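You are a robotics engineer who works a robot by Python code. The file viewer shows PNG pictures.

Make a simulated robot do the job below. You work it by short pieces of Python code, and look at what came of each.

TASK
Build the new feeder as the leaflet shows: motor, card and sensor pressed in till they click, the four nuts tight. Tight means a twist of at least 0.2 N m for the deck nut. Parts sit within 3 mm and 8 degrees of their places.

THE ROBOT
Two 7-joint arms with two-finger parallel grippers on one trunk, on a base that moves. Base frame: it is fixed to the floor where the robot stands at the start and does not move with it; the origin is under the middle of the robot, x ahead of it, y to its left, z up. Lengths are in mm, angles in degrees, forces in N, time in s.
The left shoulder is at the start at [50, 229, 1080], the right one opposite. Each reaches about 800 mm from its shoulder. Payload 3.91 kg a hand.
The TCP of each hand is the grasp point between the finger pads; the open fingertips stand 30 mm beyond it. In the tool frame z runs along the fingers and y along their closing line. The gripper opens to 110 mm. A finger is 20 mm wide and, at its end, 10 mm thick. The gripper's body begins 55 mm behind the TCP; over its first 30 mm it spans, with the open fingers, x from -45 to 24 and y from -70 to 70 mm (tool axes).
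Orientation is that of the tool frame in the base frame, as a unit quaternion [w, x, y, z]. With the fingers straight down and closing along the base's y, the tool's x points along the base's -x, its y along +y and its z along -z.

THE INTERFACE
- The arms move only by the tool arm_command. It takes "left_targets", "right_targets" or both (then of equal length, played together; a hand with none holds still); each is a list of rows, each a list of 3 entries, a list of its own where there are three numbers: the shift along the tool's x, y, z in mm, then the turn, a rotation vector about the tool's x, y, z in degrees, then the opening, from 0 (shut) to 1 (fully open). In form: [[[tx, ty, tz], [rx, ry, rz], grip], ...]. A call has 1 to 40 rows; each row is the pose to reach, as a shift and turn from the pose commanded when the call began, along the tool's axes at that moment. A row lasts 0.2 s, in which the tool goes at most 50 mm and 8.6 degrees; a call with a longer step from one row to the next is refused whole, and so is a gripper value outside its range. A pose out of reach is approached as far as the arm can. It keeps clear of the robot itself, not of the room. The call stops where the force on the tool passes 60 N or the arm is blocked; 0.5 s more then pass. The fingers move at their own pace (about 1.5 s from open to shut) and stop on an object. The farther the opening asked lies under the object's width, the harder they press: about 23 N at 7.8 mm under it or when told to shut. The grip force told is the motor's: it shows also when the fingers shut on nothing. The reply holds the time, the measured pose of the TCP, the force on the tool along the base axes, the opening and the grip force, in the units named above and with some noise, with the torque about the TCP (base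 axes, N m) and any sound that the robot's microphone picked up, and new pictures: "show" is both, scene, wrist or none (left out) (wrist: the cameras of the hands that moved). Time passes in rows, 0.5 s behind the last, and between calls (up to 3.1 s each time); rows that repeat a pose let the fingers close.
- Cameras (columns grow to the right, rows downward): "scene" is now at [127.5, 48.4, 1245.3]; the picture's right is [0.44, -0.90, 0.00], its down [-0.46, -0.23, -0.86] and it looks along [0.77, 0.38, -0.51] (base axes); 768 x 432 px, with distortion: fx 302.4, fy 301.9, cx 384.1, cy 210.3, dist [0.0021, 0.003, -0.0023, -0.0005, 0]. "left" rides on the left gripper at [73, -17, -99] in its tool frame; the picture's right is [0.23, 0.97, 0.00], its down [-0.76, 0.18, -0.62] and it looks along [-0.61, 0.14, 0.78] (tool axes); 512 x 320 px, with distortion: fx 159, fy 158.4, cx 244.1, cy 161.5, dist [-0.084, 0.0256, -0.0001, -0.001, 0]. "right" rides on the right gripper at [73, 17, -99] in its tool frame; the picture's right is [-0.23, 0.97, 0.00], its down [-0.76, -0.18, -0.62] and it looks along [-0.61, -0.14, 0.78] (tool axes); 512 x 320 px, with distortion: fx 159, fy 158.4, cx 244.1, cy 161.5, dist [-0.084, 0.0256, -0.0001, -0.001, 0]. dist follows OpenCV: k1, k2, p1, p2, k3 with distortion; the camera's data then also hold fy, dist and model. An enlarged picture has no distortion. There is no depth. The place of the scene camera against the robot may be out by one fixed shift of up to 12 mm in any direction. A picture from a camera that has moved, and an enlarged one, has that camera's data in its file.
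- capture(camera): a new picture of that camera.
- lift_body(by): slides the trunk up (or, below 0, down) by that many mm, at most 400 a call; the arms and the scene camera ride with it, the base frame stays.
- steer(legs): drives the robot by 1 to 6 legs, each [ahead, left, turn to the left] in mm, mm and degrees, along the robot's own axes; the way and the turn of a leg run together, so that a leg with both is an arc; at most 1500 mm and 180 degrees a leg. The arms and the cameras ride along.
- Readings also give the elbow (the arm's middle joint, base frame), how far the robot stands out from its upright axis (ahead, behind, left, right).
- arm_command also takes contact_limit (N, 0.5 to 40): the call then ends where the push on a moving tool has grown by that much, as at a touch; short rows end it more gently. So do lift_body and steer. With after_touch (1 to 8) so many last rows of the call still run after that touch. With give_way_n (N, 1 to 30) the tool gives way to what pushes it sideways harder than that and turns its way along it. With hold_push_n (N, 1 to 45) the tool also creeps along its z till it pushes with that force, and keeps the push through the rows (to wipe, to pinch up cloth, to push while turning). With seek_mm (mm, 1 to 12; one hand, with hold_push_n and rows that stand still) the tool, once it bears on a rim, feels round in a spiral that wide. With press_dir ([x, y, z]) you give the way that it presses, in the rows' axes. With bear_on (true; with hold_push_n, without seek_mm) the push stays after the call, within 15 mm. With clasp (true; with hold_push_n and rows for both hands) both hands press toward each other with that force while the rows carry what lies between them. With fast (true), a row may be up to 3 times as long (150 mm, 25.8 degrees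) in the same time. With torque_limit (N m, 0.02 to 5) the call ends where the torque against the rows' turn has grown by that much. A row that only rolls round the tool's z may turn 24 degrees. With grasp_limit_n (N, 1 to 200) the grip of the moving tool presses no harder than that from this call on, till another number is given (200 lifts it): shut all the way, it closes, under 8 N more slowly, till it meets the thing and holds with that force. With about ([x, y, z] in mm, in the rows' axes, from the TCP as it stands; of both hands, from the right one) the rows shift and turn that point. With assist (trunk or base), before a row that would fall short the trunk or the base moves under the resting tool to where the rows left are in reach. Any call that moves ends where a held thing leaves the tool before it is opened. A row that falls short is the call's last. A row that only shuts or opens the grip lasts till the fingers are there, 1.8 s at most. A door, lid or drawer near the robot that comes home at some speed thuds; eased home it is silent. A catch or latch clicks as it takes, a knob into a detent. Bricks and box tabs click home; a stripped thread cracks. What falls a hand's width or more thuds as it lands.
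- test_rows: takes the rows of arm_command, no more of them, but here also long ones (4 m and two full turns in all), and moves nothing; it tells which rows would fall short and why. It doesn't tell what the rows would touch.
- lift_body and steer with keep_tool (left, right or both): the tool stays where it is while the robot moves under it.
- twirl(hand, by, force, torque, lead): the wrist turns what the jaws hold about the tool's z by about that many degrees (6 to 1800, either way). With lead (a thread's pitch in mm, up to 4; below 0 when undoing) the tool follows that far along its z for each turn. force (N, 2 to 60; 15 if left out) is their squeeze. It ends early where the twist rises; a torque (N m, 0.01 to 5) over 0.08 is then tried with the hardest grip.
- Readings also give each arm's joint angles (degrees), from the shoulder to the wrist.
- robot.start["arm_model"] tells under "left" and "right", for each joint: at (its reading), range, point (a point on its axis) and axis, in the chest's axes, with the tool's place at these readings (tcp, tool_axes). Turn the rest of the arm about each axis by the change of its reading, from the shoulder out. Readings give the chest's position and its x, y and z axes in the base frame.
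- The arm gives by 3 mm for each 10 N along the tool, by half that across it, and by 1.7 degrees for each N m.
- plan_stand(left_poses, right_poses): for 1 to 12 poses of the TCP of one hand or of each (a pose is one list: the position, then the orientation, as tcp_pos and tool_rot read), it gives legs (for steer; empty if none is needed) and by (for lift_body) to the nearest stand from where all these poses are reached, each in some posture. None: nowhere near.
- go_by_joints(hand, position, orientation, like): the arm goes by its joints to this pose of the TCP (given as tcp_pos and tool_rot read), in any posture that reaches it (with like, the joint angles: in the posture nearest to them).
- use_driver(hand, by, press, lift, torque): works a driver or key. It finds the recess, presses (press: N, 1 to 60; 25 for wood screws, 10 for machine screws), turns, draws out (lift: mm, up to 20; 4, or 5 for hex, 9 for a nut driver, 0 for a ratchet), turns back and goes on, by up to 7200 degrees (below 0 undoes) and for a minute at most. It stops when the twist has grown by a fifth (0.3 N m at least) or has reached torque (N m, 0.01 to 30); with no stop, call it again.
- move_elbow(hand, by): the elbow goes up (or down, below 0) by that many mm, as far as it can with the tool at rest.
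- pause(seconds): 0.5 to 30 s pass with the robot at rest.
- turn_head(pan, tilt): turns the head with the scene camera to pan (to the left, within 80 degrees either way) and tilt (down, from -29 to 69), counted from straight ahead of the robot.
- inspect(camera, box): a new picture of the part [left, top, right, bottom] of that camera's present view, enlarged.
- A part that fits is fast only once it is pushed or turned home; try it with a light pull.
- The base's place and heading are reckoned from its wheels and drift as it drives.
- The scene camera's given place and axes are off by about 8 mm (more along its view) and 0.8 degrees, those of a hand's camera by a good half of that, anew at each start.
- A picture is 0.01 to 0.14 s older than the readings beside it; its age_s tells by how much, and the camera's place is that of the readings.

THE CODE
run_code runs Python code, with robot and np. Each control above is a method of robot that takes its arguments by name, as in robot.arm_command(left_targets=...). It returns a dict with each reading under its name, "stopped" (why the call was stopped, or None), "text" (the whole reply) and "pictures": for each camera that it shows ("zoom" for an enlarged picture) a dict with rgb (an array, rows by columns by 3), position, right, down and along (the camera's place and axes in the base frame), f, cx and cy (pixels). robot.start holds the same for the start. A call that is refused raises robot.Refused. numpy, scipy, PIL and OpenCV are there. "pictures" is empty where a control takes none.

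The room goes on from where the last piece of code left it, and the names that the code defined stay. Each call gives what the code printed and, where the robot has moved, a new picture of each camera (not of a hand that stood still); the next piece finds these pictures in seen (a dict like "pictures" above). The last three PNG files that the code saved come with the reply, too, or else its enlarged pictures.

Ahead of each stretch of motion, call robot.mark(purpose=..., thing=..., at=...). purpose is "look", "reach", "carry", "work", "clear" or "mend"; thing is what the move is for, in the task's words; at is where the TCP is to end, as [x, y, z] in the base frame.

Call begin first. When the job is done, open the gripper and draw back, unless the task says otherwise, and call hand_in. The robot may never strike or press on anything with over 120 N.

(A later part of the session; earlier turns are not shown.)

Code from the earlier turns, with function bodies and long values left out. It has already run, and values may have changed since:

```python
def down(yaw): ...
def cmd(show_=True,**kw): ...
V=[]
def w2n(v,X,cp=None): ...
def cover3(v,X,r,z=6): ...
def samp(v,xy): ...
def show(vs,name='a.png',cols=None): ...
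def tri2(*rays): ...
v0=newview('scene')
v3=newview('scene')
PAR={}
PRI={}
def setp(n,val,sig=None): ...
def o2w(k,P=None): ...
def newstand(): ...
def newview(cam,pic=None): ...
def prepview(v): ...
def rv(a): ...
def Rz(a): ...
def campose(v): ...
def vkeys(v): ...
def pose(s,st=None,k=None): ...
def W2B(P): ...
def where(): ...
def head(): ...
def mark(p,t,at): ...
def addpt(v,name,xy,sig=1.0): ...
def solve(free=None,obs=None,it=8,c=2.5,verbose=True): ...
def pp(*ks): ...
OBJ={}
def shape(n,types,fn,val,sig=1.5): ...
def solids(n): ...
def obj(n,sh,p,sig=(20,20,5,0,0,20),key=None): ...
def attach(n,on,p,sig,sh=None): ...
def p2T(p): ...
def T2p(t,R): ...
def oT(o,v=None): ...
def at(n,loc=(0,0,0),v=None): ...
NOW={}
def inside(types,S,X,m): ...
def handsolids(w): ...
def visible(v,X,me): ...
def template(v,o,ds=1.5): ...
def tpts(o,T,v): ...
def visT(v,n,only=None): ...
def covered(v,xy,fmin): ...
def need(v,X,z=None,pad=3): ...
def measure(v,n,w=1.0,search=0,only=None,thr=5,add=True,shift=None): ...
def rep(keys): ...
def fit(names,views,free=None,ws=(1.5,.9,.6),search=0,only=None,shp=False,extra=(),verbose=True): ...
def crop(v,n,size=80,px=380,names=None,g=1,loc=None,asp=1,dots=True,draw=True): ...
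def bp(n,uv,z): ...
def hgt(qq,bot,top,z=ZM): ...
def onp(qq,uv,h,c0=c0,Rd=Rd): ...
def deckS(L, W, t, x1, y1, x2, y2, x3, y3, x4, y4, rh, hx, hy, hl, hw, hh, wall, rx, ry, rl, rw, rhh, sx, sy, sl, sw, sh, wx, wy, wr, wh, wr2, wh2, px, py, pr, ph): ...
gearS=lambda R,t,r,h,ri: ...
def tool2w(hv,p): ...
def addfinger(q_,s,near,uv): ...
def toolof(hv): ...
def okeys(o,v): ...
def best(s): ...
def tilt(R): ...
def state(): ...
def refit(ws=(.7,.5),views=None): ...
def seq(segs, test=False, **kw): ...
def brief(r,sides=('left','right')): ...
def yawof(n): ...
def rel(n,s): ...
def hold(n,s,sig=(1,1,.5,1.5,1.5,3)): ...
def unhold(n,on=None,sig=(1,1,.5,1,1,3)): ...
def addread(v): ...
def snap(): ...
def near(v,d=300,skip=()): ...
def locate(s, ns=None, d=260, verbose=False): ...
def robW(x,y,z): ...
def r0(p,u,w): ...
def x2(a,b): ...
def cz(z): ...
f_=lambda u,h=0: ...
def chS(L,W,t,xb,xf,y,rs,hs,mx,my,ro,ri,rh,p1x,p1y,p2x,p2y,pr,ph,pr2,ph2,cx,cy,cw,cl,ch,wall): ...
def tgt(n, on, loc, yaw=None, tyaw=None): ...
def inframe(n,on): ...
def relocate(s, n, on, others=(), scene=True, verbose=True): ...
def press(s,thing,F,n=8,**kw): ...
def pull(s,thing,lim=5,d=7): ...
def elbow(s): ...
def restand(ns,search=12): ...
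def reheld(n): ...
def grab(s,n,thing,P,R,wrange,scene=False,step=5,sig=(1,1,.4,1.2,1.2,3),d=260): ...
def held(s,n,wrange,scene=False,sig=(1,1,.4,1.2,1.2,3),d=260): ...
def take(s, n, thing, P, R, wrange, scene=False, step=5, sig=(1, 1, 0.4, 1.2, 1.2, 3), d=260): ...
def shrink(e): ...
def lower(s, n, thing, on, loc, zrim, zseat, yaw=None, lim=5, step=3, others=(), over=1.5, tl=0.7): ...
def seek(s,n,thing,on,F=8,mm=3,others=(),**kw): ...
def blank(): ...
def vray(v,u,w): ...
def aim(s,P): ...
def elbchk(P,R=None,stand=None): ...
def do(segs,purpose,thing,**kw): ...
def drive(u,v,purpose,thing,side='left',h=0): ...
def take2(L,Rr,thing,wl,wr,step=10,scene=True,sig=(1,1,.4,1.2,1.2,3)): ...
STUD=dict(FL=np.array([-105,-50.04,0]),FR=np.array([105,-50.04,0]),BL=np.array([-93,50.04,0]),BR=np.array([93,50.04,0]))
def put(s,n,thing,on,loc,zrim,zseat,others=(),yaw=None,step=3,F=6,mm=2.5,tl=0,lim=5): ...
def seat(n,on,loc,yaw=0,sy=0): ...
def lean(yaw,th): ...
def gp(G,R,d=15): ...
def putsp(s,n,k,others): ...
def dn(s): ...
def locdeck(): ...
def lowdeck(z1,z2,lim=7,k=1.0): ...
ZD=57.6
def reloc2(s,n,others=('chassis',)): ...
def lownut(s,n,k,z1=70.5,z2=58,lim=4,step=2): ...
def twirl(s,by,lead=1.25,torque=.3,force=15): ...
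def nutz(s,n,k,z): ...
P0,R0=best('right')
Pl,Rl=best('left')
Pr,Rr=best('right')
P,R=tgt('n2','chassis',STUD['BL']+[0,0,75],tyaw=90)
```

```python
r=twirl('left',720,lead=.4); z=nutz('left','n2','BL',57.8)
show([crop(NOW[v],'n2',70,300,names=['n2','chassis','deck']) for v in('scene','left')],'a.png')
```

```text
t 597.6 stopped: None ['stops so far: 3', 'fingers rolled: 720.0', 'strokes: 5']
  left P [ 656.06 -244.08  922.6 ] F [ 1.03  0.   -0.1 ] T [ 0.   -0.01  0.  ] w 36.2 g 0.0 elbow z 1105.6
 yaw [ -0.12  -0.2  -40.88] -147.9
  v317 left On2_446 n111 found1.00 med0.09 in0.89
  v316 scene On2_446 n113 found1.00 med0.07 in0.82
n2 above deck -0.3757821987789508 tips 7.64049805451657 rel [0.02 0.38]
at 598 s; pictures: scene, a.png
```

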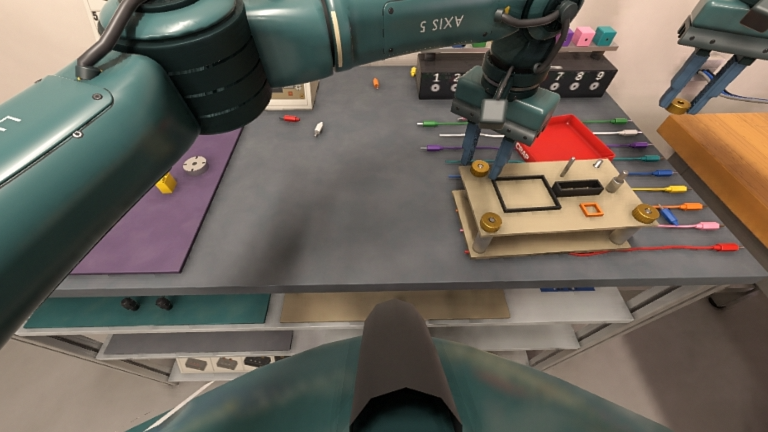

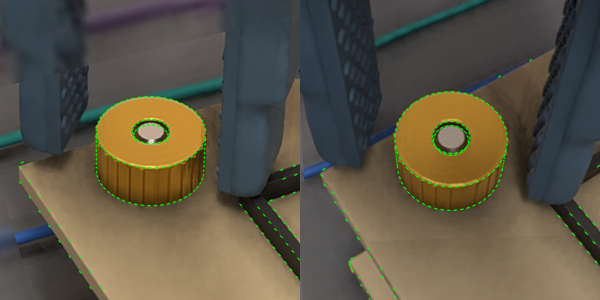

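```python
P0,R0=best('left'); P=at('chassis',STUD['BL']+[0,0,ZD+33])
r=do([dict(left=[(P0,down(70),.33)]),dict(left=[(P,down(70),.33)],step=3),dict(left=0,n=2)],'mend','nut')
nutz('left','n2','BL',57.6)
q0=crop(NOW['scene'],'n2',50,300,draw=False); y0=tilt(best('left')[1])[2]
mark('work','nut',P)
r=cmd(False,left_targets=[[[0,0,0],[0,0,float(a)],0] for a in np.arange(2,61,2)],torque_limit=.3); brief(r,['left']); snap(); print('turned',y0-tilt(best('left')[1])[2])
cover3(NOW['scene'],at('n2'),20)
show([q0,crop(NOW['scene'],'n2',50,300,draw=False)],'a.png')
```

```text
t 602.5 stopped: None ['stops so far: 3']
  left P [ 657.58 -244.06  917.5 ] F [-2.91  1.15 -0.2 ] T [ 0.01 -0.02  0.05] w 23.7 g 23.3 elbow z 1107.1
  v320 left On2_450 n74 found1.00 med0.10 in0.86
  v319 scene On2_450 n12 found1.00 med0.07 in0.92
n2 above deck -0.580946532937529 tips 2.166483195269734 rel [-0.88  0.39]
t 608.2 stopped: stopped in row 21 (left hand): the torque grew by the amount asked; the commanded pose is now the measured one ['stops so far: 3', 'stopped in row 21 (left hand): the torque grew by the amount asked; the commanded pose is now the measured one']
  left P [ 656.07 -243.86  917.9 ] F [0.94 0.05 0.1 ] T [-0.14 -0.05 -0.03] w 22.6 g 22.7 elbow z 1106.8
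turned 40.53217375430968
at 608 s; pictures: scene, left, a.png
```

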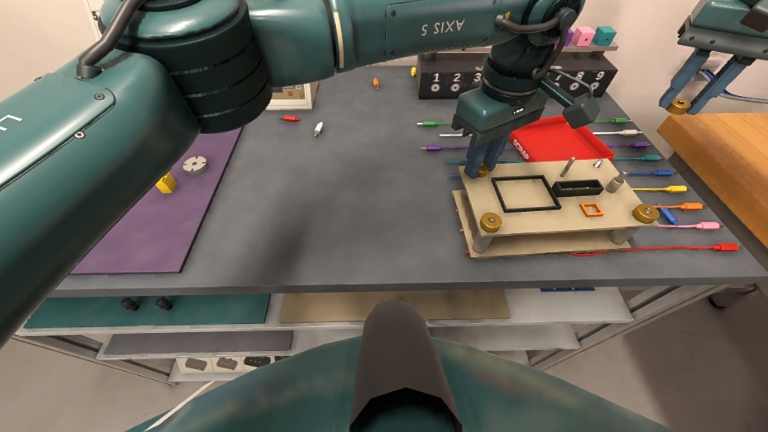

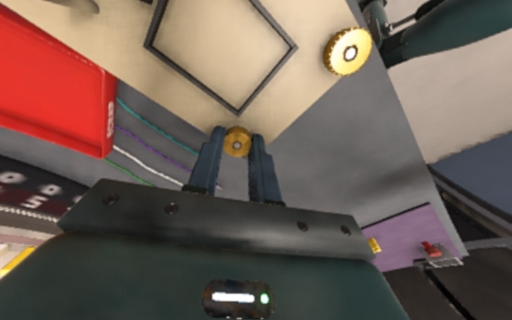

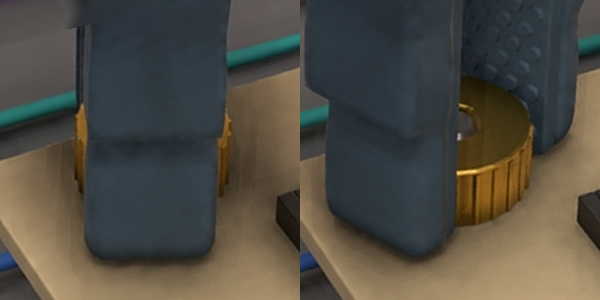

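```python
P0,R0=best('left'); P,R=tgt('n4','chassis',STUD['BR']+[0,0,75],tyaw=-20); print(elbchk(P,R)); yh=yawof('hopper'); Ph=at('hopper',(0,0,80)); print(yh,Ph)
r=do([dict(left=.33),dict(left=[(P0+[0,0,60],R0,.35),(Ph+[0,-60,50],down(yh),.66),(Ph,down(yh),.66)],right=[(P+[0,0,25],R,0),(P,R,0)])],'carry','nut')
reheld('n4'); reloc2('right','n4'); c=lownut('right','n4','BR'); print(elbow('right'),'tips',(best('right')[0]-at('deck'))[2]-30)
show([crop(NOW[v],'n4',70,300,names=['n4','chassis','deck']) for v in('scene','right')],'a.png')
```

```text
(array([ 405.12, -585.36, 1103.56]), np.float64(79.41067412504864))
94.32723201070965 [567.94 487.43 907.33]
t 613.3 stopped: None ['stops so far: 3']
  left P [563.48 487.36 905.7 ] F [-0.55 -0.38 -0.1 ] T [-0.01 -0.03  0.  ] w 72.7 g 0.0 elbow z 1084.8
  right P [ 666.64 -428.41  936.6 ] F [ 0.12 -0.41 -0.2 ] T [-0.03 -0.01 -0.02] w 24.2 g 22.9 elbow z 1085.0
n4 in hand [ -0.15   0.12 -33.66   0.2    0.59  79.77] on deck [ 92.57  50.1   16.84   0.05  -0.49 146.45]
 chassis [ 91.91  50.52  74.37   0.12  -0.38 146.63]
t 616.0 stopped: stopped in row 11 (right hand): the force on the tool changed by as much as was asked; the commanded pose now lies on the row's line, as far along as the tool got ['stops so far: 3', "stopped in row 11 (right hand): the force on the tool changed by as much as was asked; the commanded pose now lies on the row's line, as far along as the tool got"]
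  right P [ 666.25 -429.46  925.9 ] F [ 0.12 -0.41  0.7 ] T [ 0.01 -0.   -0.02] w 24.2 g 23.1 elbow z 1082.6
n4 in hand [ -0.2    0.1  -33.74   0.16   0.82  79.77] on deck [ 93.33  49.36   5.16  -0.22  -0.43 146.35]
 chassis [ 92.66  49.8   62.69  -0.14  -0.33 146.52]
[ 414.83 -589.89 1082.6 ] tips 8.829891946527255
at 616 s; pictures: scene, right, left, a.png
```

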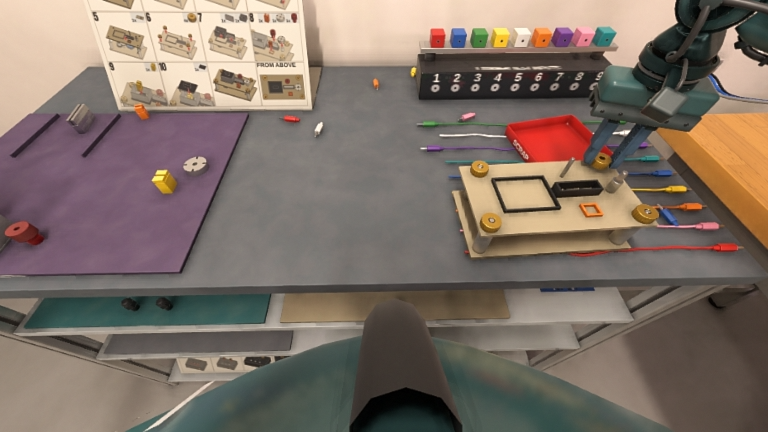

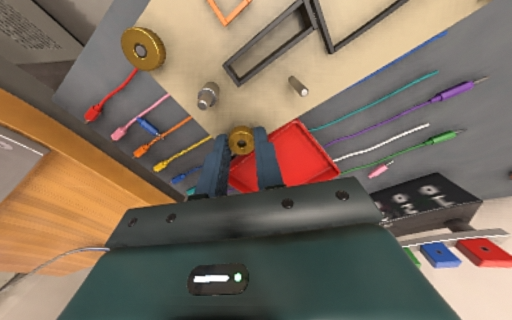

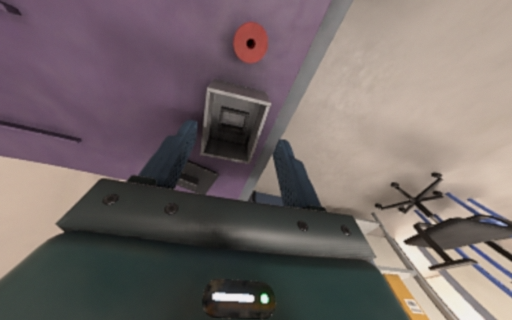

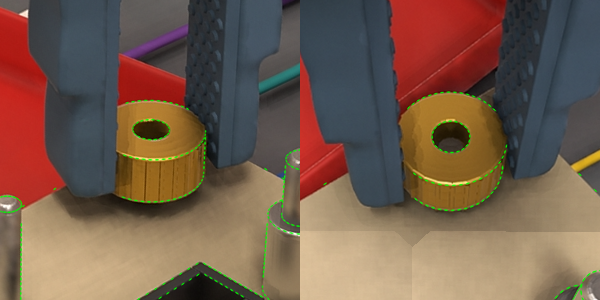

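```python
r=twirl('right',1800,lead=1.15); z=nutz('right','n4','BR',58.5)
if r['stopped'] is None and z<2.5:
    r=twirl('right',int(max(z,0)/1.25*360+200),lead=1.1); z=nutz('right','n4','BR',57.8)
print(elbow('right'))
show([crop(NOW[v],'n4',70,300,names=['n4','chassis','deck']) for v in('scene','right')],'a.png')
```

```text
t 674.8 stopped: None ['stops so far: 3', 'fingers rolled: 1170.0', 'strokes: 7']
  right P [ 665.34 -429.62  922.5 ] F [ 0.11 -0.63  0.6 ] T [ 0.02 -0.01  0.  ] w 39.1 g 0.0 elbow z 1012.2
 yaw [-0.9   0.08 69.7 ] 145.3
  v333 right On4_464 n112 found1.00 med0.12 in0.92
  v331 scene On4_464 n46 found1.00 med0.13 in0.87
n4 above deck 1.3893611218100266 tips 6.179764354935628 rel [0.02 0.2 ]
t 719.0 stopped: None ['stops so far: 3', 'fingers rolled: 600.0', 'strokes: 5']
  right P [ 666.92 -430.09  919.8 ] F [-0.74 -0.51  1.1 ] T [-0.01  0.03  0.  ] w 36.5 g 0.1 elbow z 1022.5
 yaw [  -1.3    -0.21 -170.37] 25.9
  v336 right On4_468 n110 found0.99 med0.11 in0.72
  v334 scene On4_468 n64 found1.00 med0.06 in0.91
n4 above deck 0.0110997843811237 tips 4.681242531340672 rel [ 0.47 -0.24]
[ 420.99 -580.29 1022.5 ]
at 719 s; pictures: scene, right, a.png
```

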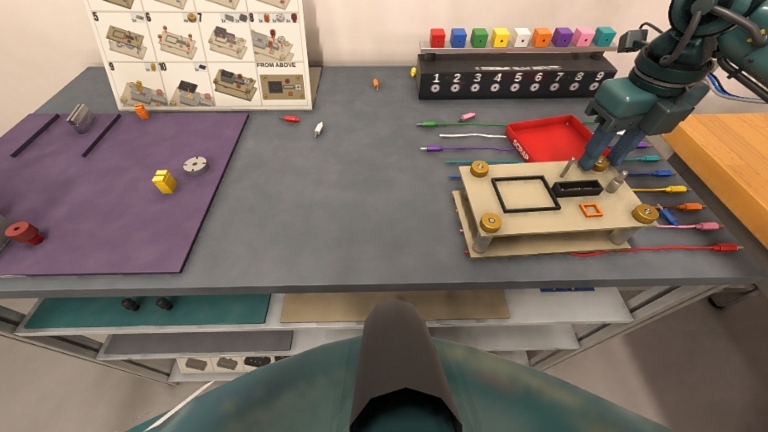

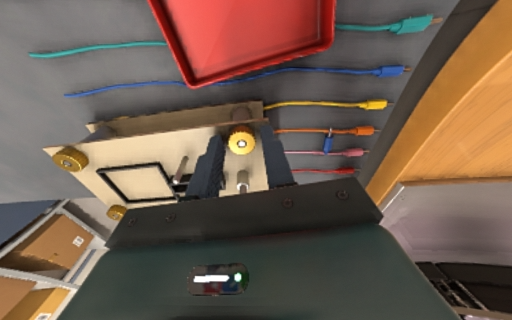

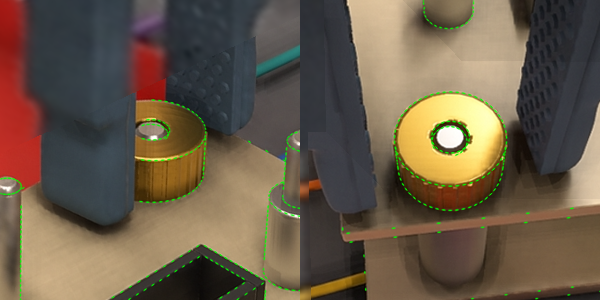

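```python
P0,R0=best('right'); y0=tilt(R0)[2]; P=np.r_[P0[:2],at('deck')[2]+32.6]
r=do([dict(right=[(P,down(y0),None)],step=3),dict(right=0,n=2)],'reach','nut')
y0=tilt(best('right')[1])[2]; mark('work','nut',P)
r=cmd(False,right_targets=[[[0,0,0],[0,0,float(a)],0] for a in np.arange(2.5,100.1,2.5)],torque_limit=.3); brief(r,['right']); snap(); print('turned',(y0-tilt(best('right')[1])[2])%360,'tips',(best('right')[0]-at('deck'))[2]-30); blank()
```

```text
t 720.7 stopped: None ['stops so far: 3']
  right P [ 667.27 -429.71  918.4 ] F [ 0.59 -3.07  0.4 ] T [-0.03 -0.02 -0.05] w 24.0 g 23.3 elbow z 1027.0
t 722.9 stopped: stopped in row 9 (right hand): the torque grew by the amount asked; the commanded pose is now the measured one ['stops so far: 3', 'stopped in row 9 (right hand): the torque grew by the amount asked; the commanded pose is now the measured one']
  right P [ 667.16 -429.89  918.3 ] F [ 1.2  -0.09  0.2 ] T [ 0.01 -0.02 -0.16] w 22.2 g 22.9 elbow z 1026.0
turned 17.951098859902345 tips 2.4303310438752987
at 723 s; pictures: scene, right, a.png
```

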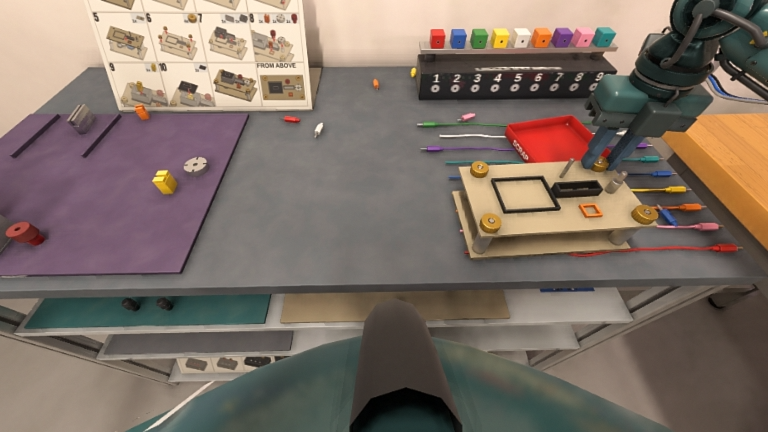

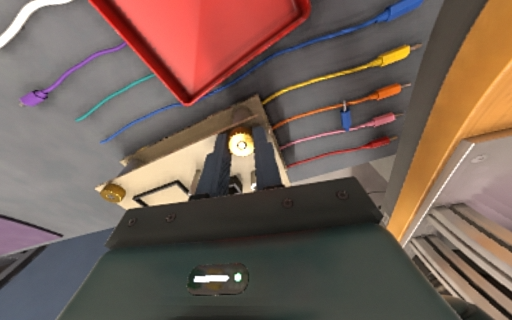

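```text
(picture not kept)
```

```python
y0=tilt(best('right')[1])[2]; mark('work','nut',best('right')[0])
r=cmd(False,right_targets=[[[0,0,0],[0,0,a],0] for a in(.5,1,1.5,2,2,2,2)],torque_limit=.55); brief(r,['right']); snap(); print('turned',(y0-tilt(best('right')[1])[2]+180)%360-180); print([x for x in r['text'].split('\n') if 'mean' in x]); blank()
```

```text
t 725.2 stopped: None ['stops so far: 3']
  right P [ 667.47 -429.95  918.2 ] F [-2.93  0.7   2.3 ] T [-0.11  0.2   0.21] w 22.3 g 23.3 elbow z 1034.1
turned 1.2350241022777482
['left_mean force: [0.36, -0.11, -0.05]', 'right_mean force: [-2.99, -1.03, 1.66]']
at 725 s; pictures: scene, a.png
```

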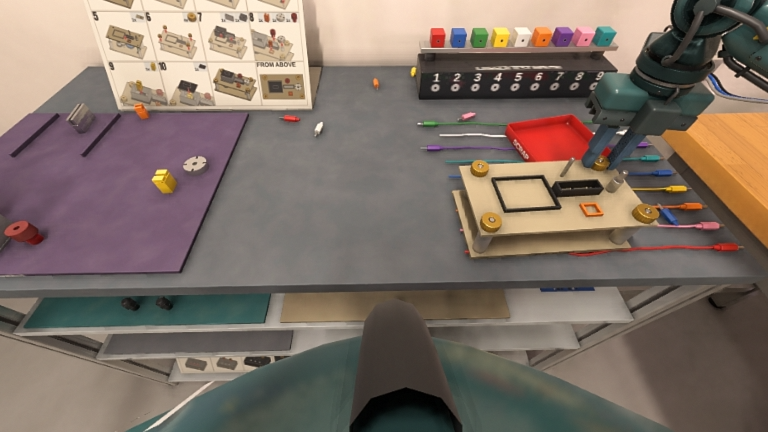

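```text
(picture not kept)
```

```python
y0=tilt(best('right')[1])[2]
r=cmd(False,right_targets=[[[0,0,0],[0,0,a],0] for a in(.5,1,1.5,1.5,1.5,1.5)],torque_limit=.25); brief(r,['right']); snap(); print('turned',(y0-tilt(best('right')[1])[2]+180)%360-180); blank()
```

```text
t 726.9 stopped: None ['stops so far: 3']
  right P [ 667.42 -430.04  918.2 ] F [ 0.86  0.32 -0.5 ] T [-0.06 -0.06  0.26] w 22.3 g 23.1 elbow z 1034.1
turned 1.266658715809399
at 727 s; pictures: scene, a.png
```

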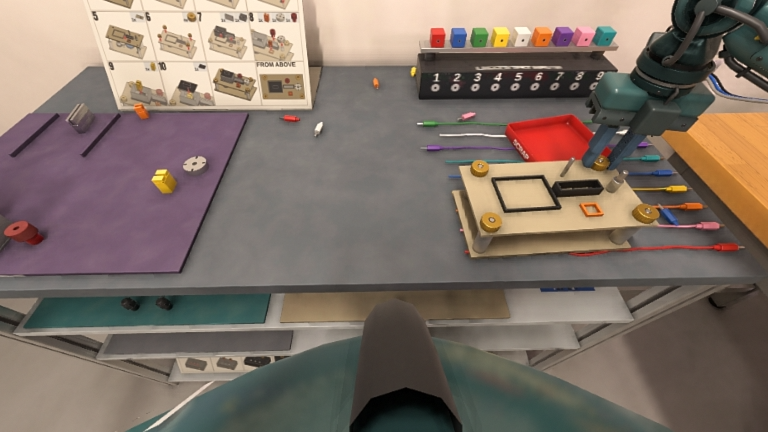

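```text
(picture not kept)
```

```python
r=cmd(False,right_targets=[[[0,0,0],[0,0,a],0] for a in(.75,1.5,2.25,3,3,3)],torque_limit=.14); brief(r,['right']); snap()
locate('left',['hopper','red','lid'],verbose=True); fit('hopper',[NOW['left']],shp=True,ws=(.8,.5)); print(rel('hopper','left'),PAR['Dhopper'])
show([crop(NOW['left'],'hopper',110,450,g=.7)],'a.png')
```

```text
t 727.8 stopped: stopped in row 3 (right hand): the torque grew by the amount asked; the commanded pose is now the measured one ['stops so far: 3', 'stopped in row 3 (right hand): the torque grew by the amount asked; the commanded pose is now the measured one']
  right P [ 667.42 -430.04  918.2 ] F [-0.21  0.46  0.5 ] T [ 0.14 -0.05  0.02] w 22.3 g 23.1 elbow z 1033.4
  v350 left Ohopper_65 n546 found0.95 med0.11 in0.92
  v350 left Ored_55 n89 found0.98 med0.04 in1.00
  v350 left Olid_63 n81 found0.78 med0.21 in0.95
located left 716 med 0.10 [ 0.58 -0.39  0.06 -0.1   0.04 -0.12]
  v350 left Ohopper_65 n539 found0.93 med0.11 in0.94
[  0.26  -5.59 -79.09  -0.04   0.16  -0.61] [71.74 55.8  35.43  2.87  3.88 22.64 30.45 11.47  2.82]
at 728 s; pictures: scene, a.png
```

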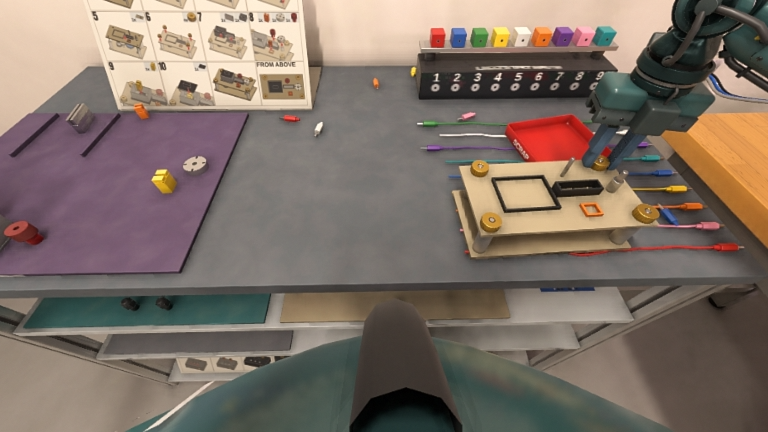

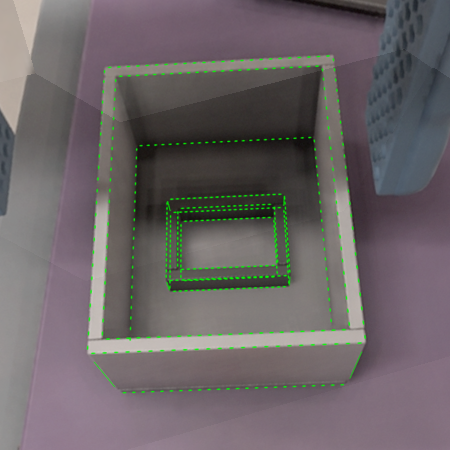

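```python
P0,R0=best('right')
r=do([dict(right=.34),dict(right=[(P0+[0,0,60],R0,.36),(robW(565,-360,1005),down(-85),.48)])],'clear','nut'); print(elbow('right'))
locate('left',['hopper','red','lid']); yh=yawof('hopper'); P=aim('left',at('hopper',(0,0,46)))
r=do([dict(left=[(P+[0,0,27],down(yh),None),(P,down(yh),None)],step=10,blend=5),dict(left=0,n=2)],'reach','hopper')
held('left','hopper',(52,58),sig=(1.5,1.5,.5,1,1,2))
P0,R0=best('left')
r=do([dict(left=[(P0+[0,0,90],R0,0),([600,250,985],down(94),0),(robW(405,-140,985),down(93.4),0)],blend=40)],'carry','hopper')
r=drive(204,-162,'carry','hopper'); restand(['deck','sB','sR'])
D=PAR['Ddeck']; HF=np.array([D[12],D[13],0]); print(HF)
P,R=tgt('hopper','deck',HF+[0,0,12],yaw=180)
r=do([dict(left=[(P+[0,0,25],R,0),(P,R,0)],step=22,blend=10)],'carry','hopper')
reheld('hopper'); relocate('left','hopper','deck',others=['n1','n3','n4'])
show([crop(NOW[v],'hopper',130,450,names=['hopper','deck']) for v in('scene','left')],'a.png')
```

```text
t 731.9 stopped: None ['stops so far: 3']
  right P [ 765.41 -457.16 1005.3 ] F [0.14 0.26 0.6 ] T [0.   0.01 0.04] w 52.6 g 0.2 elbow z 1104.9
[ 487.49 -526.27 1104.9 ]
located left 724 med 0.10 [ 0.54 -0.42 -0.01 -0.09  0.04 -0.12]
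t 734.2 stopped: None ['stops so far: 3']
  left P [568.6  488.16 873.  ] F [-0.41 -0.12  0.1 ] T [ 0.02 -0.01  0.04] w 55.1 g 23.1 elbow z 1082.1
located left 108 med 0.04 [ 0.06  0.52 -1.82 -0.02  0.02 -0.04]
  v356 left Ohopper_490 n518 found0.93 med0.07 in0.87
hopper in hand [ -0.68   0.39 -46.3   -0.03  -0.05   0.02]
t 738.8 stopped: None ['stops so far: 3']
  left P [ 604.73 -236.52  985.1 ] F [-0.21  0.46 -1.  ] T [-0.   -0.01  0.  ] w 55.1 g 22.8 elbow z 1132.9
t 740.2 stopped: None ['stops so far: 3']
stand [ 205.68 -169.11   -0.11] deck 0.07/0.99; sB 0.07/1.00; sR 0.07/0.98
[-39.82  -0.28   0.  ]
t 741.5 stopped: None ['stops so far: 3']
  left P [ 610.61 -299.06  944.  ] F [-0.21  0.46 -0.1 ] T [ 0.01  0.03 -0.05] w 55.1 g 22.6 elbow z 1112.0
  v365 left Odeck_357 n481 found1.00 med0.08 in0.85
  v365 left On1_394 n18 found1.00 med0.09 in1.00
  v364 scene Odeck_357 n677 found0.99 med0.07 in0.94
  v365 left Ohopper_501 n506 found0.90 med0.08 in0.89
  v364 scene Ohopper_501 n256 found0.97 med0.04 in0.94
hopper in hand [ -0.86   0.37 -46.18  -0.06   0.35   0.05] on deck [ -38.41    1.49   11.5    -0.     -0.32 -179.87]
at 741 s; pictures: scene, right, left, a.png
```

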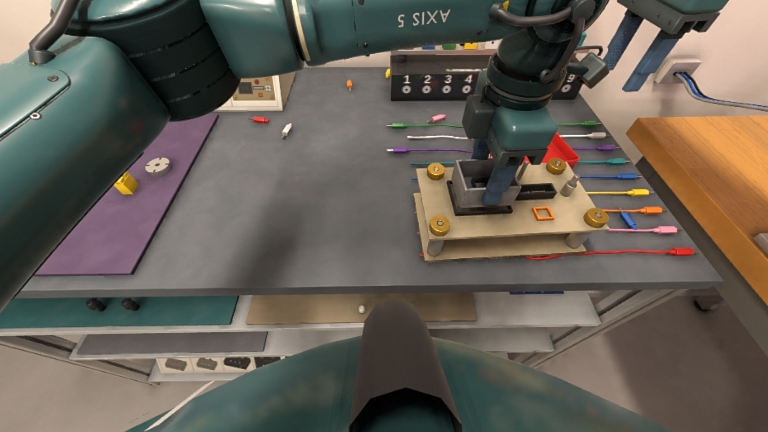

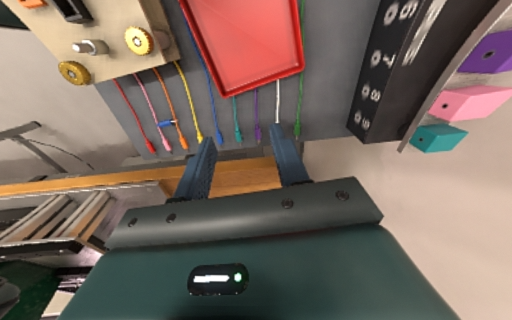

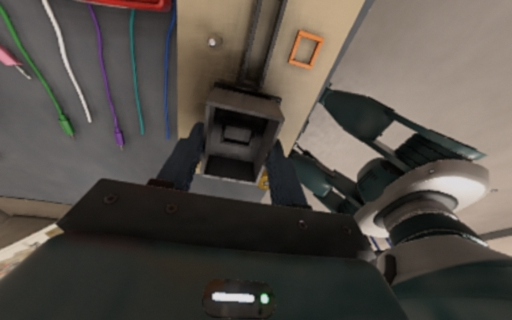

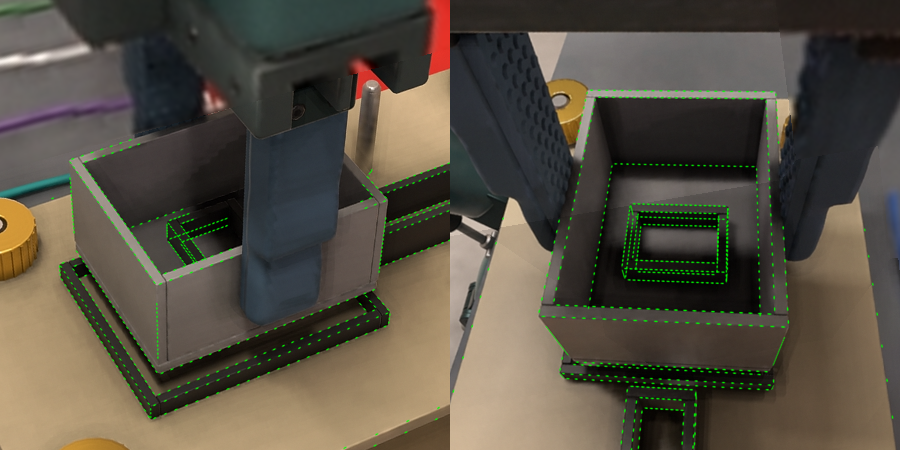

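```python
c=put('left','hopper','hopper','deck',HF,5.8,0,others=['n1'],yaw=180,step=2.5,F=6,mm=2.5)
show([crop(NOW[v],'hopper',120,380,names=['hopper','deck']) for v in('scene','left')],'a.png')
```

```text
t 743.4 stopped: None ['stops so far: 3']
  left P [ 607.69 -299.07  932.6 ] F [ 2.61 -0.87  1.3 ] T [ 0.06 -0.09 -0.08] w 55.1 g 22.9 elbow z 1108.7
hopper in hand [ -0.86   0.38 -46.17  -0.05   0.34   0.06] on deck [ -40.08   -0.6     0.3     0.2    -0.31 -179.93]
at 743 s; pictures: scene, left, a.png
```

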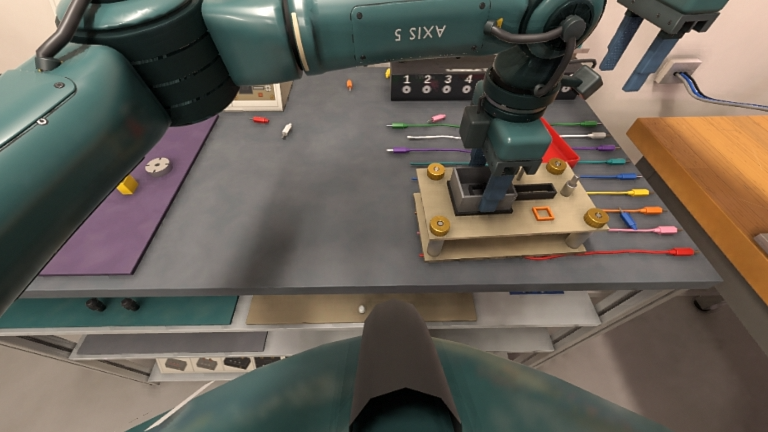

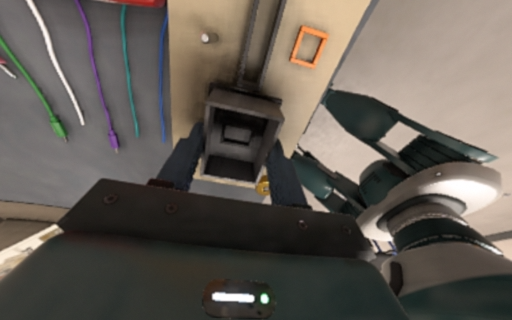

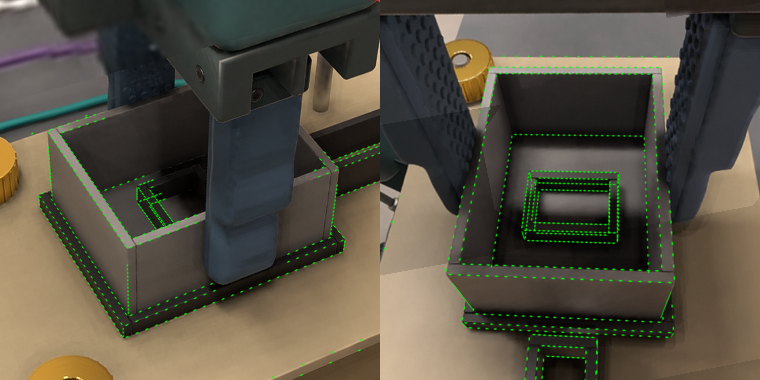

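```python
def notch(v,n='wheel'):
    t,R=oT(OBJ[n],v); a=np.radians(np.arange(0,360,1.)); X=np.stack([16*np.cos(a),16*np.sin(a),a*0+12],1)@R.T+t
    I=samp(v,w2n(v,X)).mean(1); ok=visible(v,X+[0,0,.3],n); w=np.clip(np.median(I[ok])*.7-I,0,None)*ok
    return np.degrees(np.angle((w*np.exp(4j*a)).sum()))/4
yn=[notch(v) for v in(v3,v0,V[115] if V[115]['cam']=='scene' else v3)]; print(yn,yawof('wheel'))
seat('hopper','deck',HF,180,1)
P,R=best('left'); yr=yawof('rail')
r=do([dict(left=.62),dict(left=[(P+[0,0,50],R,.62),(robW(540,229,995),down(yr),.27)])],'clear','hopper')
fit('hopper',[NOW['scene']],extra=['V%d'%NOW['scene']['id']]); print(inframe('hopper','deck'))
r=drive(202,272,'reach','rail and wheel'); restand(['lid','red','yellow','wheel','rail','sensor'],search=20); print(notch(NOW['scene'])); blank()
```

```text
[np.float64(7.563797489938249), np.float64(7.451788035050667), np.float64(1.2440706631772895)] 0.0
t 747.0 stopped: None ['stops so far: 3']
  left P [745.44  58.3  993.8 ] F [-0.99 -0.14 -0.8 ] T [-0.02  0.    0.  ] w 29.4 g 0.0 elbow z 1115.7
  v370 scene Ohopper_505 n399 found0.97 med0.05 in0.95
[ -39.89   -0.38   -0.08   -0.     -0.18 -180.  ]
t 751.4 stopped: None ['stops so far: 3']
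stand [202.12 273.34  -0.23] lid 0.06/0.98; red 0.05/1.00; yellow 0.15/0.98; wheel 0.03/0.98; rail 0.11/0.96; sensor 0.08/0.90
7.506192609233092
at 751 s; pictures: scene, right, left, a.png
```

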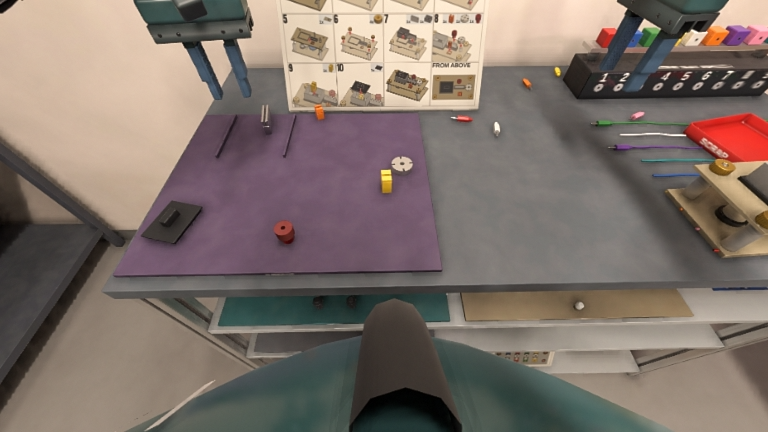

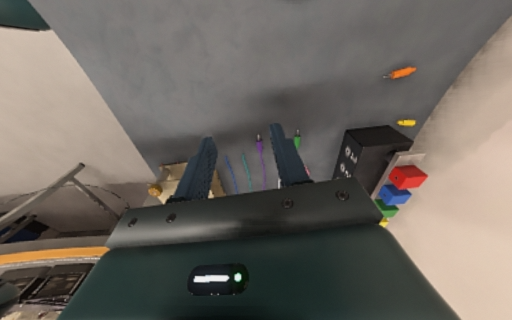

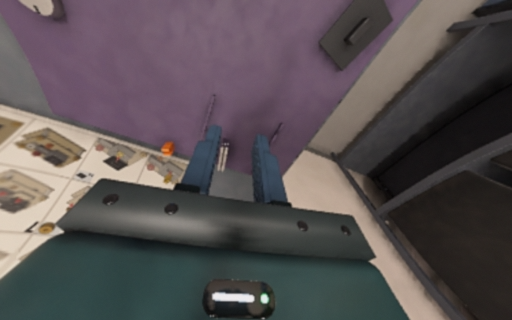

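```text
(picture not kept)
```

```python
Pl=at('rail',(-7,0,72)); Pr=at('wheel',(0,0,54))
r=do([dict(left=[(Pl+[-8,0,30],down(yr),.26),(Pl,down(yr),.26)],right=[(Pr+[0,-30,70],down(-82.5),.48),(Pr,down(-82.5),.48)],step=40)],'reach','rail and wheel')
locate('left',['rail','sensor','red','lid']); fit('rail',[NOW['left'],NOW['scene']],shp=True); print(rel('rail','left'),PAR['Drail'])
locate('right',['wheel','yellow','red']); fit('wheel',[NOW['right'],NOW['scene']],shp=True); print(rel('wheel','right'),PAR['Dwheel'],notch(NOW['right']))
show([crop(NOW[v],n,90,300) for v,n in(('scene','rail'),('left','rail'),('scene','wheel'),('right','wheel'))],'a.png')
```

```text
t 754.3 stopped: None ['stops so far: 3']
  left P [846.8  504.44 899.3 ] F [-0.57  0.2   0.5 ] T [ 0.   -0.01  0.02] w 28.6 g 0.2 elbow z 1080.6
  right P [725.04 235.12 880.8 ] F [0.44 1.01 0.2 ] T [ 0.04 -0.02 -0.01] w 52.6 g 0.0 elbow z 1053.8
located left 458 med 0.17 [ 0.42  0.58 -2.53  0.01 -0.06  0.09]
  v377 left Orail_61 n297 found0.98 med0.15 in0.86
  v376 scene Orail_61 n238 found0.94 med0.14 in0.85
[  9.1   -1.32 -73.71  -0.08  -0.23   0.14] [55.39 11.78 19.72 31.4   3.52]
located right 332 med 0.11 [ 0.76 -0.84  0.78 -0.05 -0.05  0.07]
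  v378 right Owheel_53 n126 found1.00 med0.08 in0.97
  v376 scene Owheel_53 n43 found0.98 med0.11 in0.98
[  0.36   2.85 -52.62   0.15   0.22  82.76] [18.94 11.89  4.31] 7.32333559580019
at 754 s; pictures: scene, right, left, a.png
```

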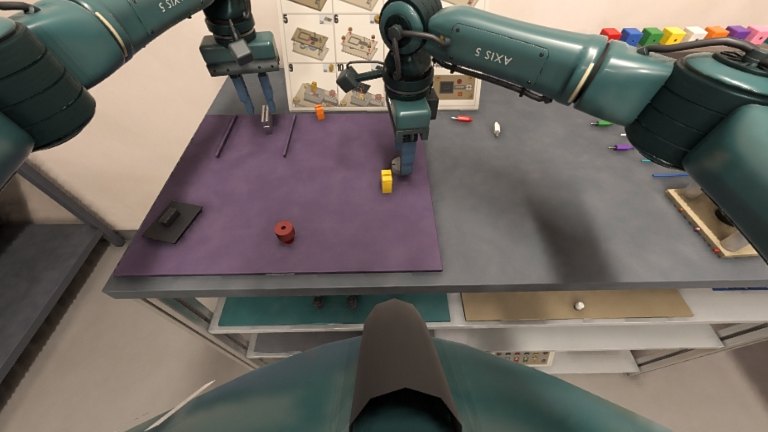

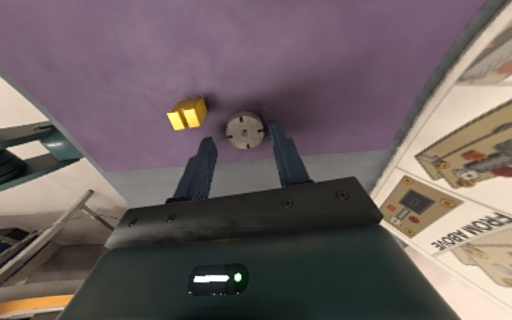

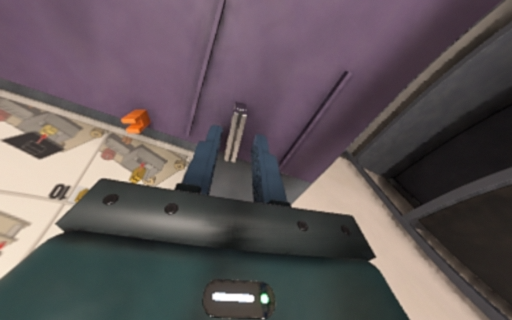

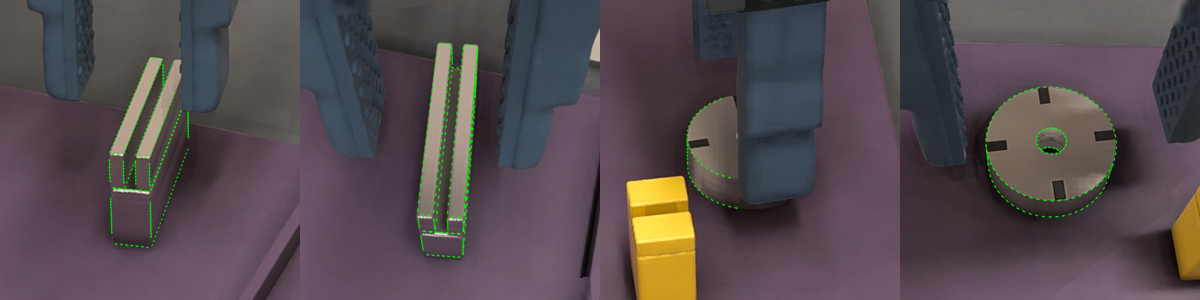

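```python
yr=yawof('rail')
take2(('rail',at('rail',(-7,0,47.5)),down(yr)),('wheel',at('wheel',(0,0,32.8)),down(-82.5)),'rail and wheel',(9,13),(34,39),step=9,sig=(1.5,1,.4,.6,.6,2))
print('notch in wheel frame',notch(NOW['right']))
Pl,Rl=best('left');Pr,Rr=best('right')
r=do([dict(left=[(Pl+[-15,0,80],Rl,0),(robW(410,-160,995),down(93.4),0)],right=[(Pr+[0,0,85],Rr,0),(robW(560,-365,1005),down(-85),0)],blend=40)],'carry','rail and wheel')
r=drive(204,-220,'carry','rail'); restand(['deck','sB','sR','hopper'],search=20); print(elbow('right'))
RH=np.array([D[18],D[19],0]); print(RH)
P,R=tgt('rail','deck',RH+[0,0,20],yaw=180)
r=do([dict(left=[(P+[0,0,25],R,0),(P,R,0)],step=22,blend=10)],'carry','rail')
reheld('rail'); relocate('left','rail','deck',others=['hopper','n3','n4'])
show([crop(NOW[v],'rail',110,400,names=['rail','deck']) for v in('scene','left')],'a.png')
```

```text
t 756.6 stopped: None ['stops so far: 3']
  left P [850.3  503.27 872.7 ] F [-0.1  -0.18 -1.  ] T [ 0.01 -0.    0.  ] w 11.7 g 23.4 elbow z 1068.7
  right P [730.77 234.95 861.  ] F [ 0.53  0.96 -0.4 ] T [-0.01  0.    0.01] w 37.0 g 23.4 elbow z 1048.0
located left 153 med 0.16 [ 0.14 -0.88 -1.08  0.06 -0.09 -0.04]
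  v380 left Orail_519 n183 found0.95 med0.07 in0.83
  v379 scene Orail_519 n101 found0.66 med0.21 in0.71
rail in hand [  5.13   0.21 -43.76  -0.12   0.68   0.05]
located right 205 med 0.08 [-0.96 -0.89 -0.77 -0.06 -0.05  0.06]
  v381 right Owheel_520 n96 found0.97 med0.04 in0.98
  v379 scene Owheel_520 n37 found0.95 med0.05 in0.95
wheel in hand [  0.69  -0.   -33.45  -0.12  -0.07  82.38]
notch in wheel frame 7.607781145621227
t 760.0 stopped: None ['stops so far: 3']
  left P [612.34 112.4  996.3 ] F [-0.47 -0.43 -1.  ] T [-0.02  0.01 -0.01] w 11.7 g 22.8 elbow z 1133.6
  right P [ 763.25  -95.67 1004.9 ] F [ 0.01  0.22 -0.4 ] T [ 0.03 -0.05  0.  ] w 37.0 g 22.9 elbow z 1112.2
t 764.7 stopped: None ['stops so far: 3']
stand [ 204.01 -210.67   -0.43] deck 0.07/0.99; sB 0.03/1.00; sR 0.07/0.98; hopper 0.06/0.98
[ 484.02 -642.8  1111.7 ]
[35.14 -0.28  0.  ]
t 765.8 stopped: None ['stops so far: 3']
  left P [ 612.2  -381.49  949.1 ] F [ 0.06  0.31 -0.9 ] T [-0.    0.01 -0.01] w 11.7 g 23.4 elbow z 1110.8
  v389 left Odeck_357 n447 found0.95 med0.12 in0.81
  v389 left Ohopper_505 n53 found0.76 med0.12 in0.83
  v389 left On3_409 n108 found0.98 med0.26 in0.44
  v389 left On4_468 n110 found1.00 med0.11 in0.80
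  v388 scene Odeck_357 n652 found0.99 med0.08 in0.93
  v389 left Orail_531 n191 found0.99 med0.12 in0.77
  v388 scene Orail_531 n114 found0.64 med0.18 in0.68
rail in hand [  5.89   0.03 -44.24  -0.46  -0.1    0.02] on deck [ 33.82  -1.82  19.53   0.25   0.8  180.  ]
at 766 s; pictures: scene, right, left, a.png
```

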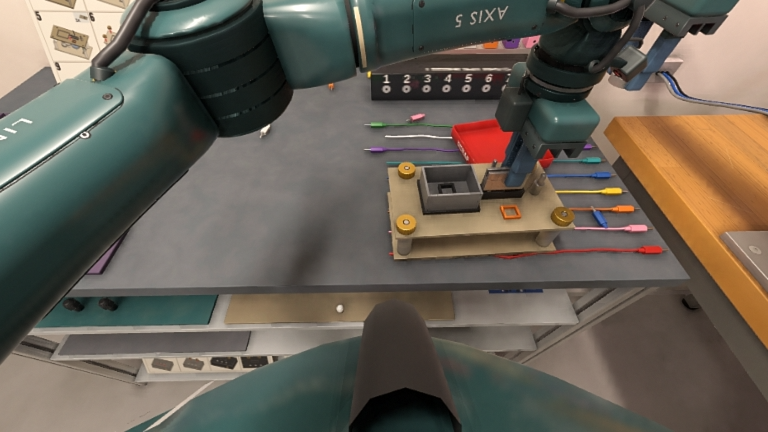

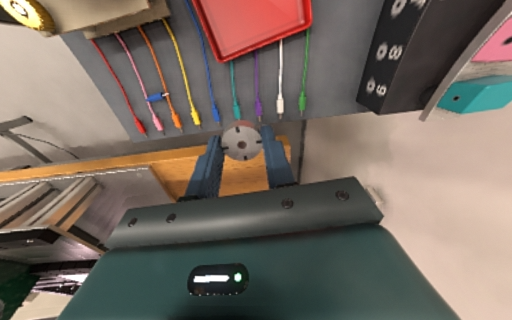

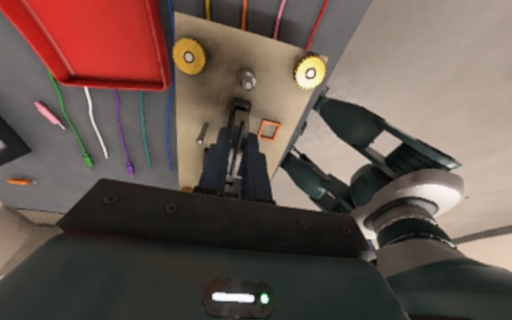

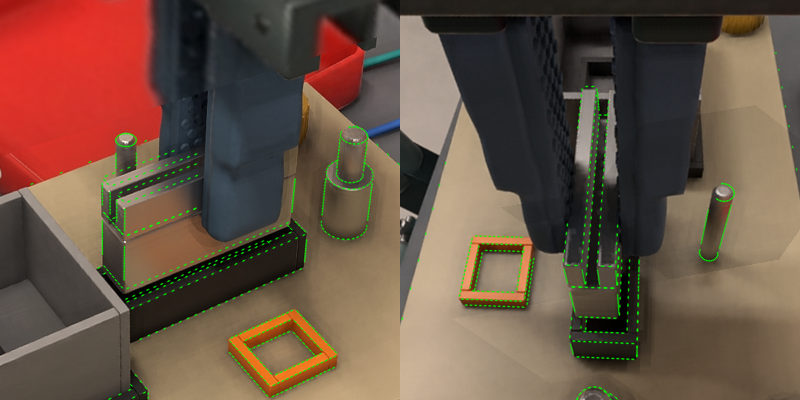

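```python
PAR['Drail'][:]=[55.8,11.9,20,31.8,3.7]; PRI['Drail']=(PAR['Drail'].copy(),np.full(5,.2))
attach('rail','left',PAR[OBJ['rail']['key']].copy(),[1.5,.4,1,.5,.7,.4])
for i in range(2): relocate('left','rail','deck',others=['n4'],verbose=i==1)
c=put('left','rail','rail','deck',RH,13.8,0,others=['n4'],yaw=180,step=2.5,F=6,mm=2.5)
show([crop(NOW[v],'rail',100,380,names=['rail','deck']) for v in('scene','left')],'a.png')
```

```text
rail in hand [  5.75   0.   -44.17  -0.38  -0.01   0.01] on deck [  33.99   -1.79   19.62    0.2     0.74 -180.  ]
  v389 left Odeck_357 n447 found0.95 med0.12 in0.84
  v389 left On4_468 n110 found1.00 med0.13 in0.78
  v388 scene Odeck_357 n655 found0.99 med0.08 in0.93
  v389 left Orail_532 n189 found0.99 med0.14 in0.74
  v388 scene Orail_532 n109 found0.62 med0.19 in0.70
rail in hand [  5.76   0.03 -44.16  -0.3   -0.08   0.08] on deck [  33.98   -1.83   19.62    0.1     0.81 -179.92]
t 767.5 stopped: stopped in row 6 (left hand): the force on the tool changed by as much as was asked; the commanded pose now lies on the row's line, as far along as the tool got ['stops so far: 3', "stopped in row 6 (left hand): the force on the tool changed by as much as was asked; the commanded pose now lies on the row's line, as far along as the tool got"]
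  left P [ 613.64 -381.43  944.3 ] F [-1.82 -1.85 -2.5 ] T [-0.1   0.08  0.01] w 11.7 g 22.7 elbow z 1105.6
rail in hand [  5.88  -0.02 -44.12  -0.46  -0.33  -0.06] on deck [ 34.88   0.61  14.28   0.11   0.92 179.84]
t 786.8 stopped: None ['the left tool went since the first touch: [-0.6, -1.0, -0.2]', 'stops so far: 3']
  left P [ 613.72 -382.06  931.6 ] F [-2.18  1.43  6.2 ] T [-0.01  0.1   0.07] w 11.7 g 22.9 elbow z 1104.0
rail in hand [  5.96  -0.06 -44.13  -0.52  -0.39  -0.04] on deck [ 34.75   0.37   1.71   1.38   1.59 179.08]
at 787 s; pictures: scene, left, a.png
```

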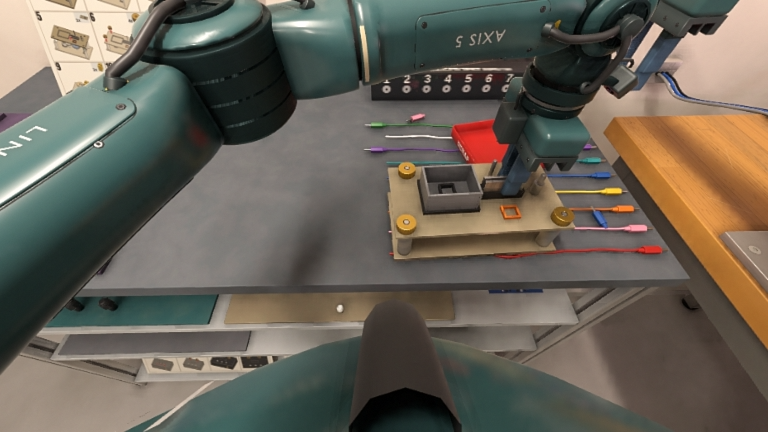

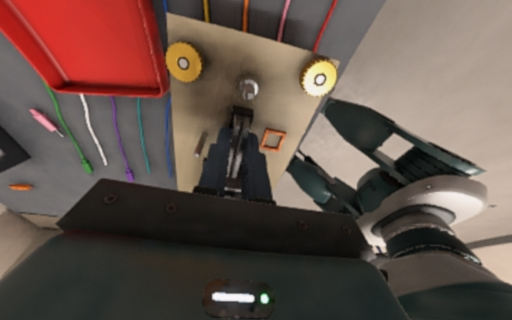

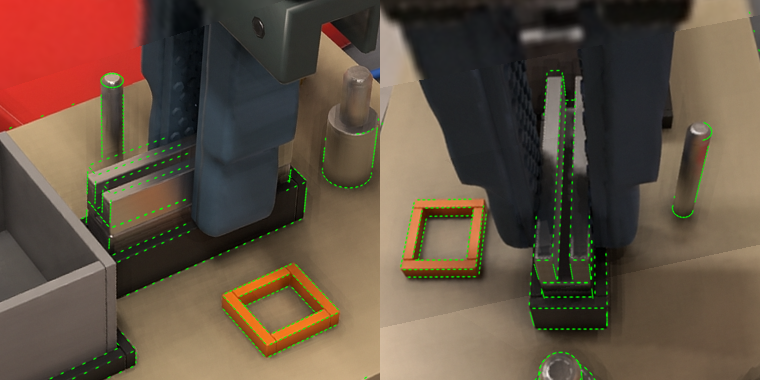

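```python
seat('rail','deck',RH,180,1); PRI[OBJ['rail']['key']][1][2:5]=[2,1.5,1.5]
P,R=best('left'); Pr=at('red',(0,0,73))
r=do([dict(left=.19),dict(left=[(P+[0,0,55],R,.19),([590,100,985],down(45),.36),(Pr+[0,-20,45],down(20),.37),(Pr,down(20),.37)])],'reach','red roller')
sv=NOW['scene']; fit(['deck'],[sv],free=['V%d'%sv['id']],ws=(.8,.5),verbose=False); fit('rail',[sv],search=2); print(inframe('rail','deck'))
locate('left',['red','lid','yellow'],verbose=True); print(rel('red','left'))
show([crop(sv,'rail',100,450,names=['rail','deck']),crop(NOW['left'],'red',90,450)],'a.png')
```

```text
t 792.9 stopped: None ['stops so far: 3']
  left P [583.42 411.7  899.6 ] F [0.36 0.03 0.1 ] T [-0.01 -0.   -0.04] w 40.3 g 0.1 elbow z 1086.0
  v397 scene Orail_539 n208 found1.00 med0.09 in0.84
[ 35.15   0.09  -0.46  -0.24   0.05 179.73]
  v398 left Ored_55 n130 found1.00 med0.06 in0.99
  v398 left Olid_63 n193 found0.84 med0.19 in0.95
  v398 left Oyellow_57 n197 found1.00 med0.15 in0.85
located left 520 med 0.14 [ 0.52  0.16 -0.39 -0.01 -0.13 -0.09]
[ -8.46   5.09 -72.65  -0.32   0.31 -19.42]
at 793 s; pictures: scene, left, a.png
```

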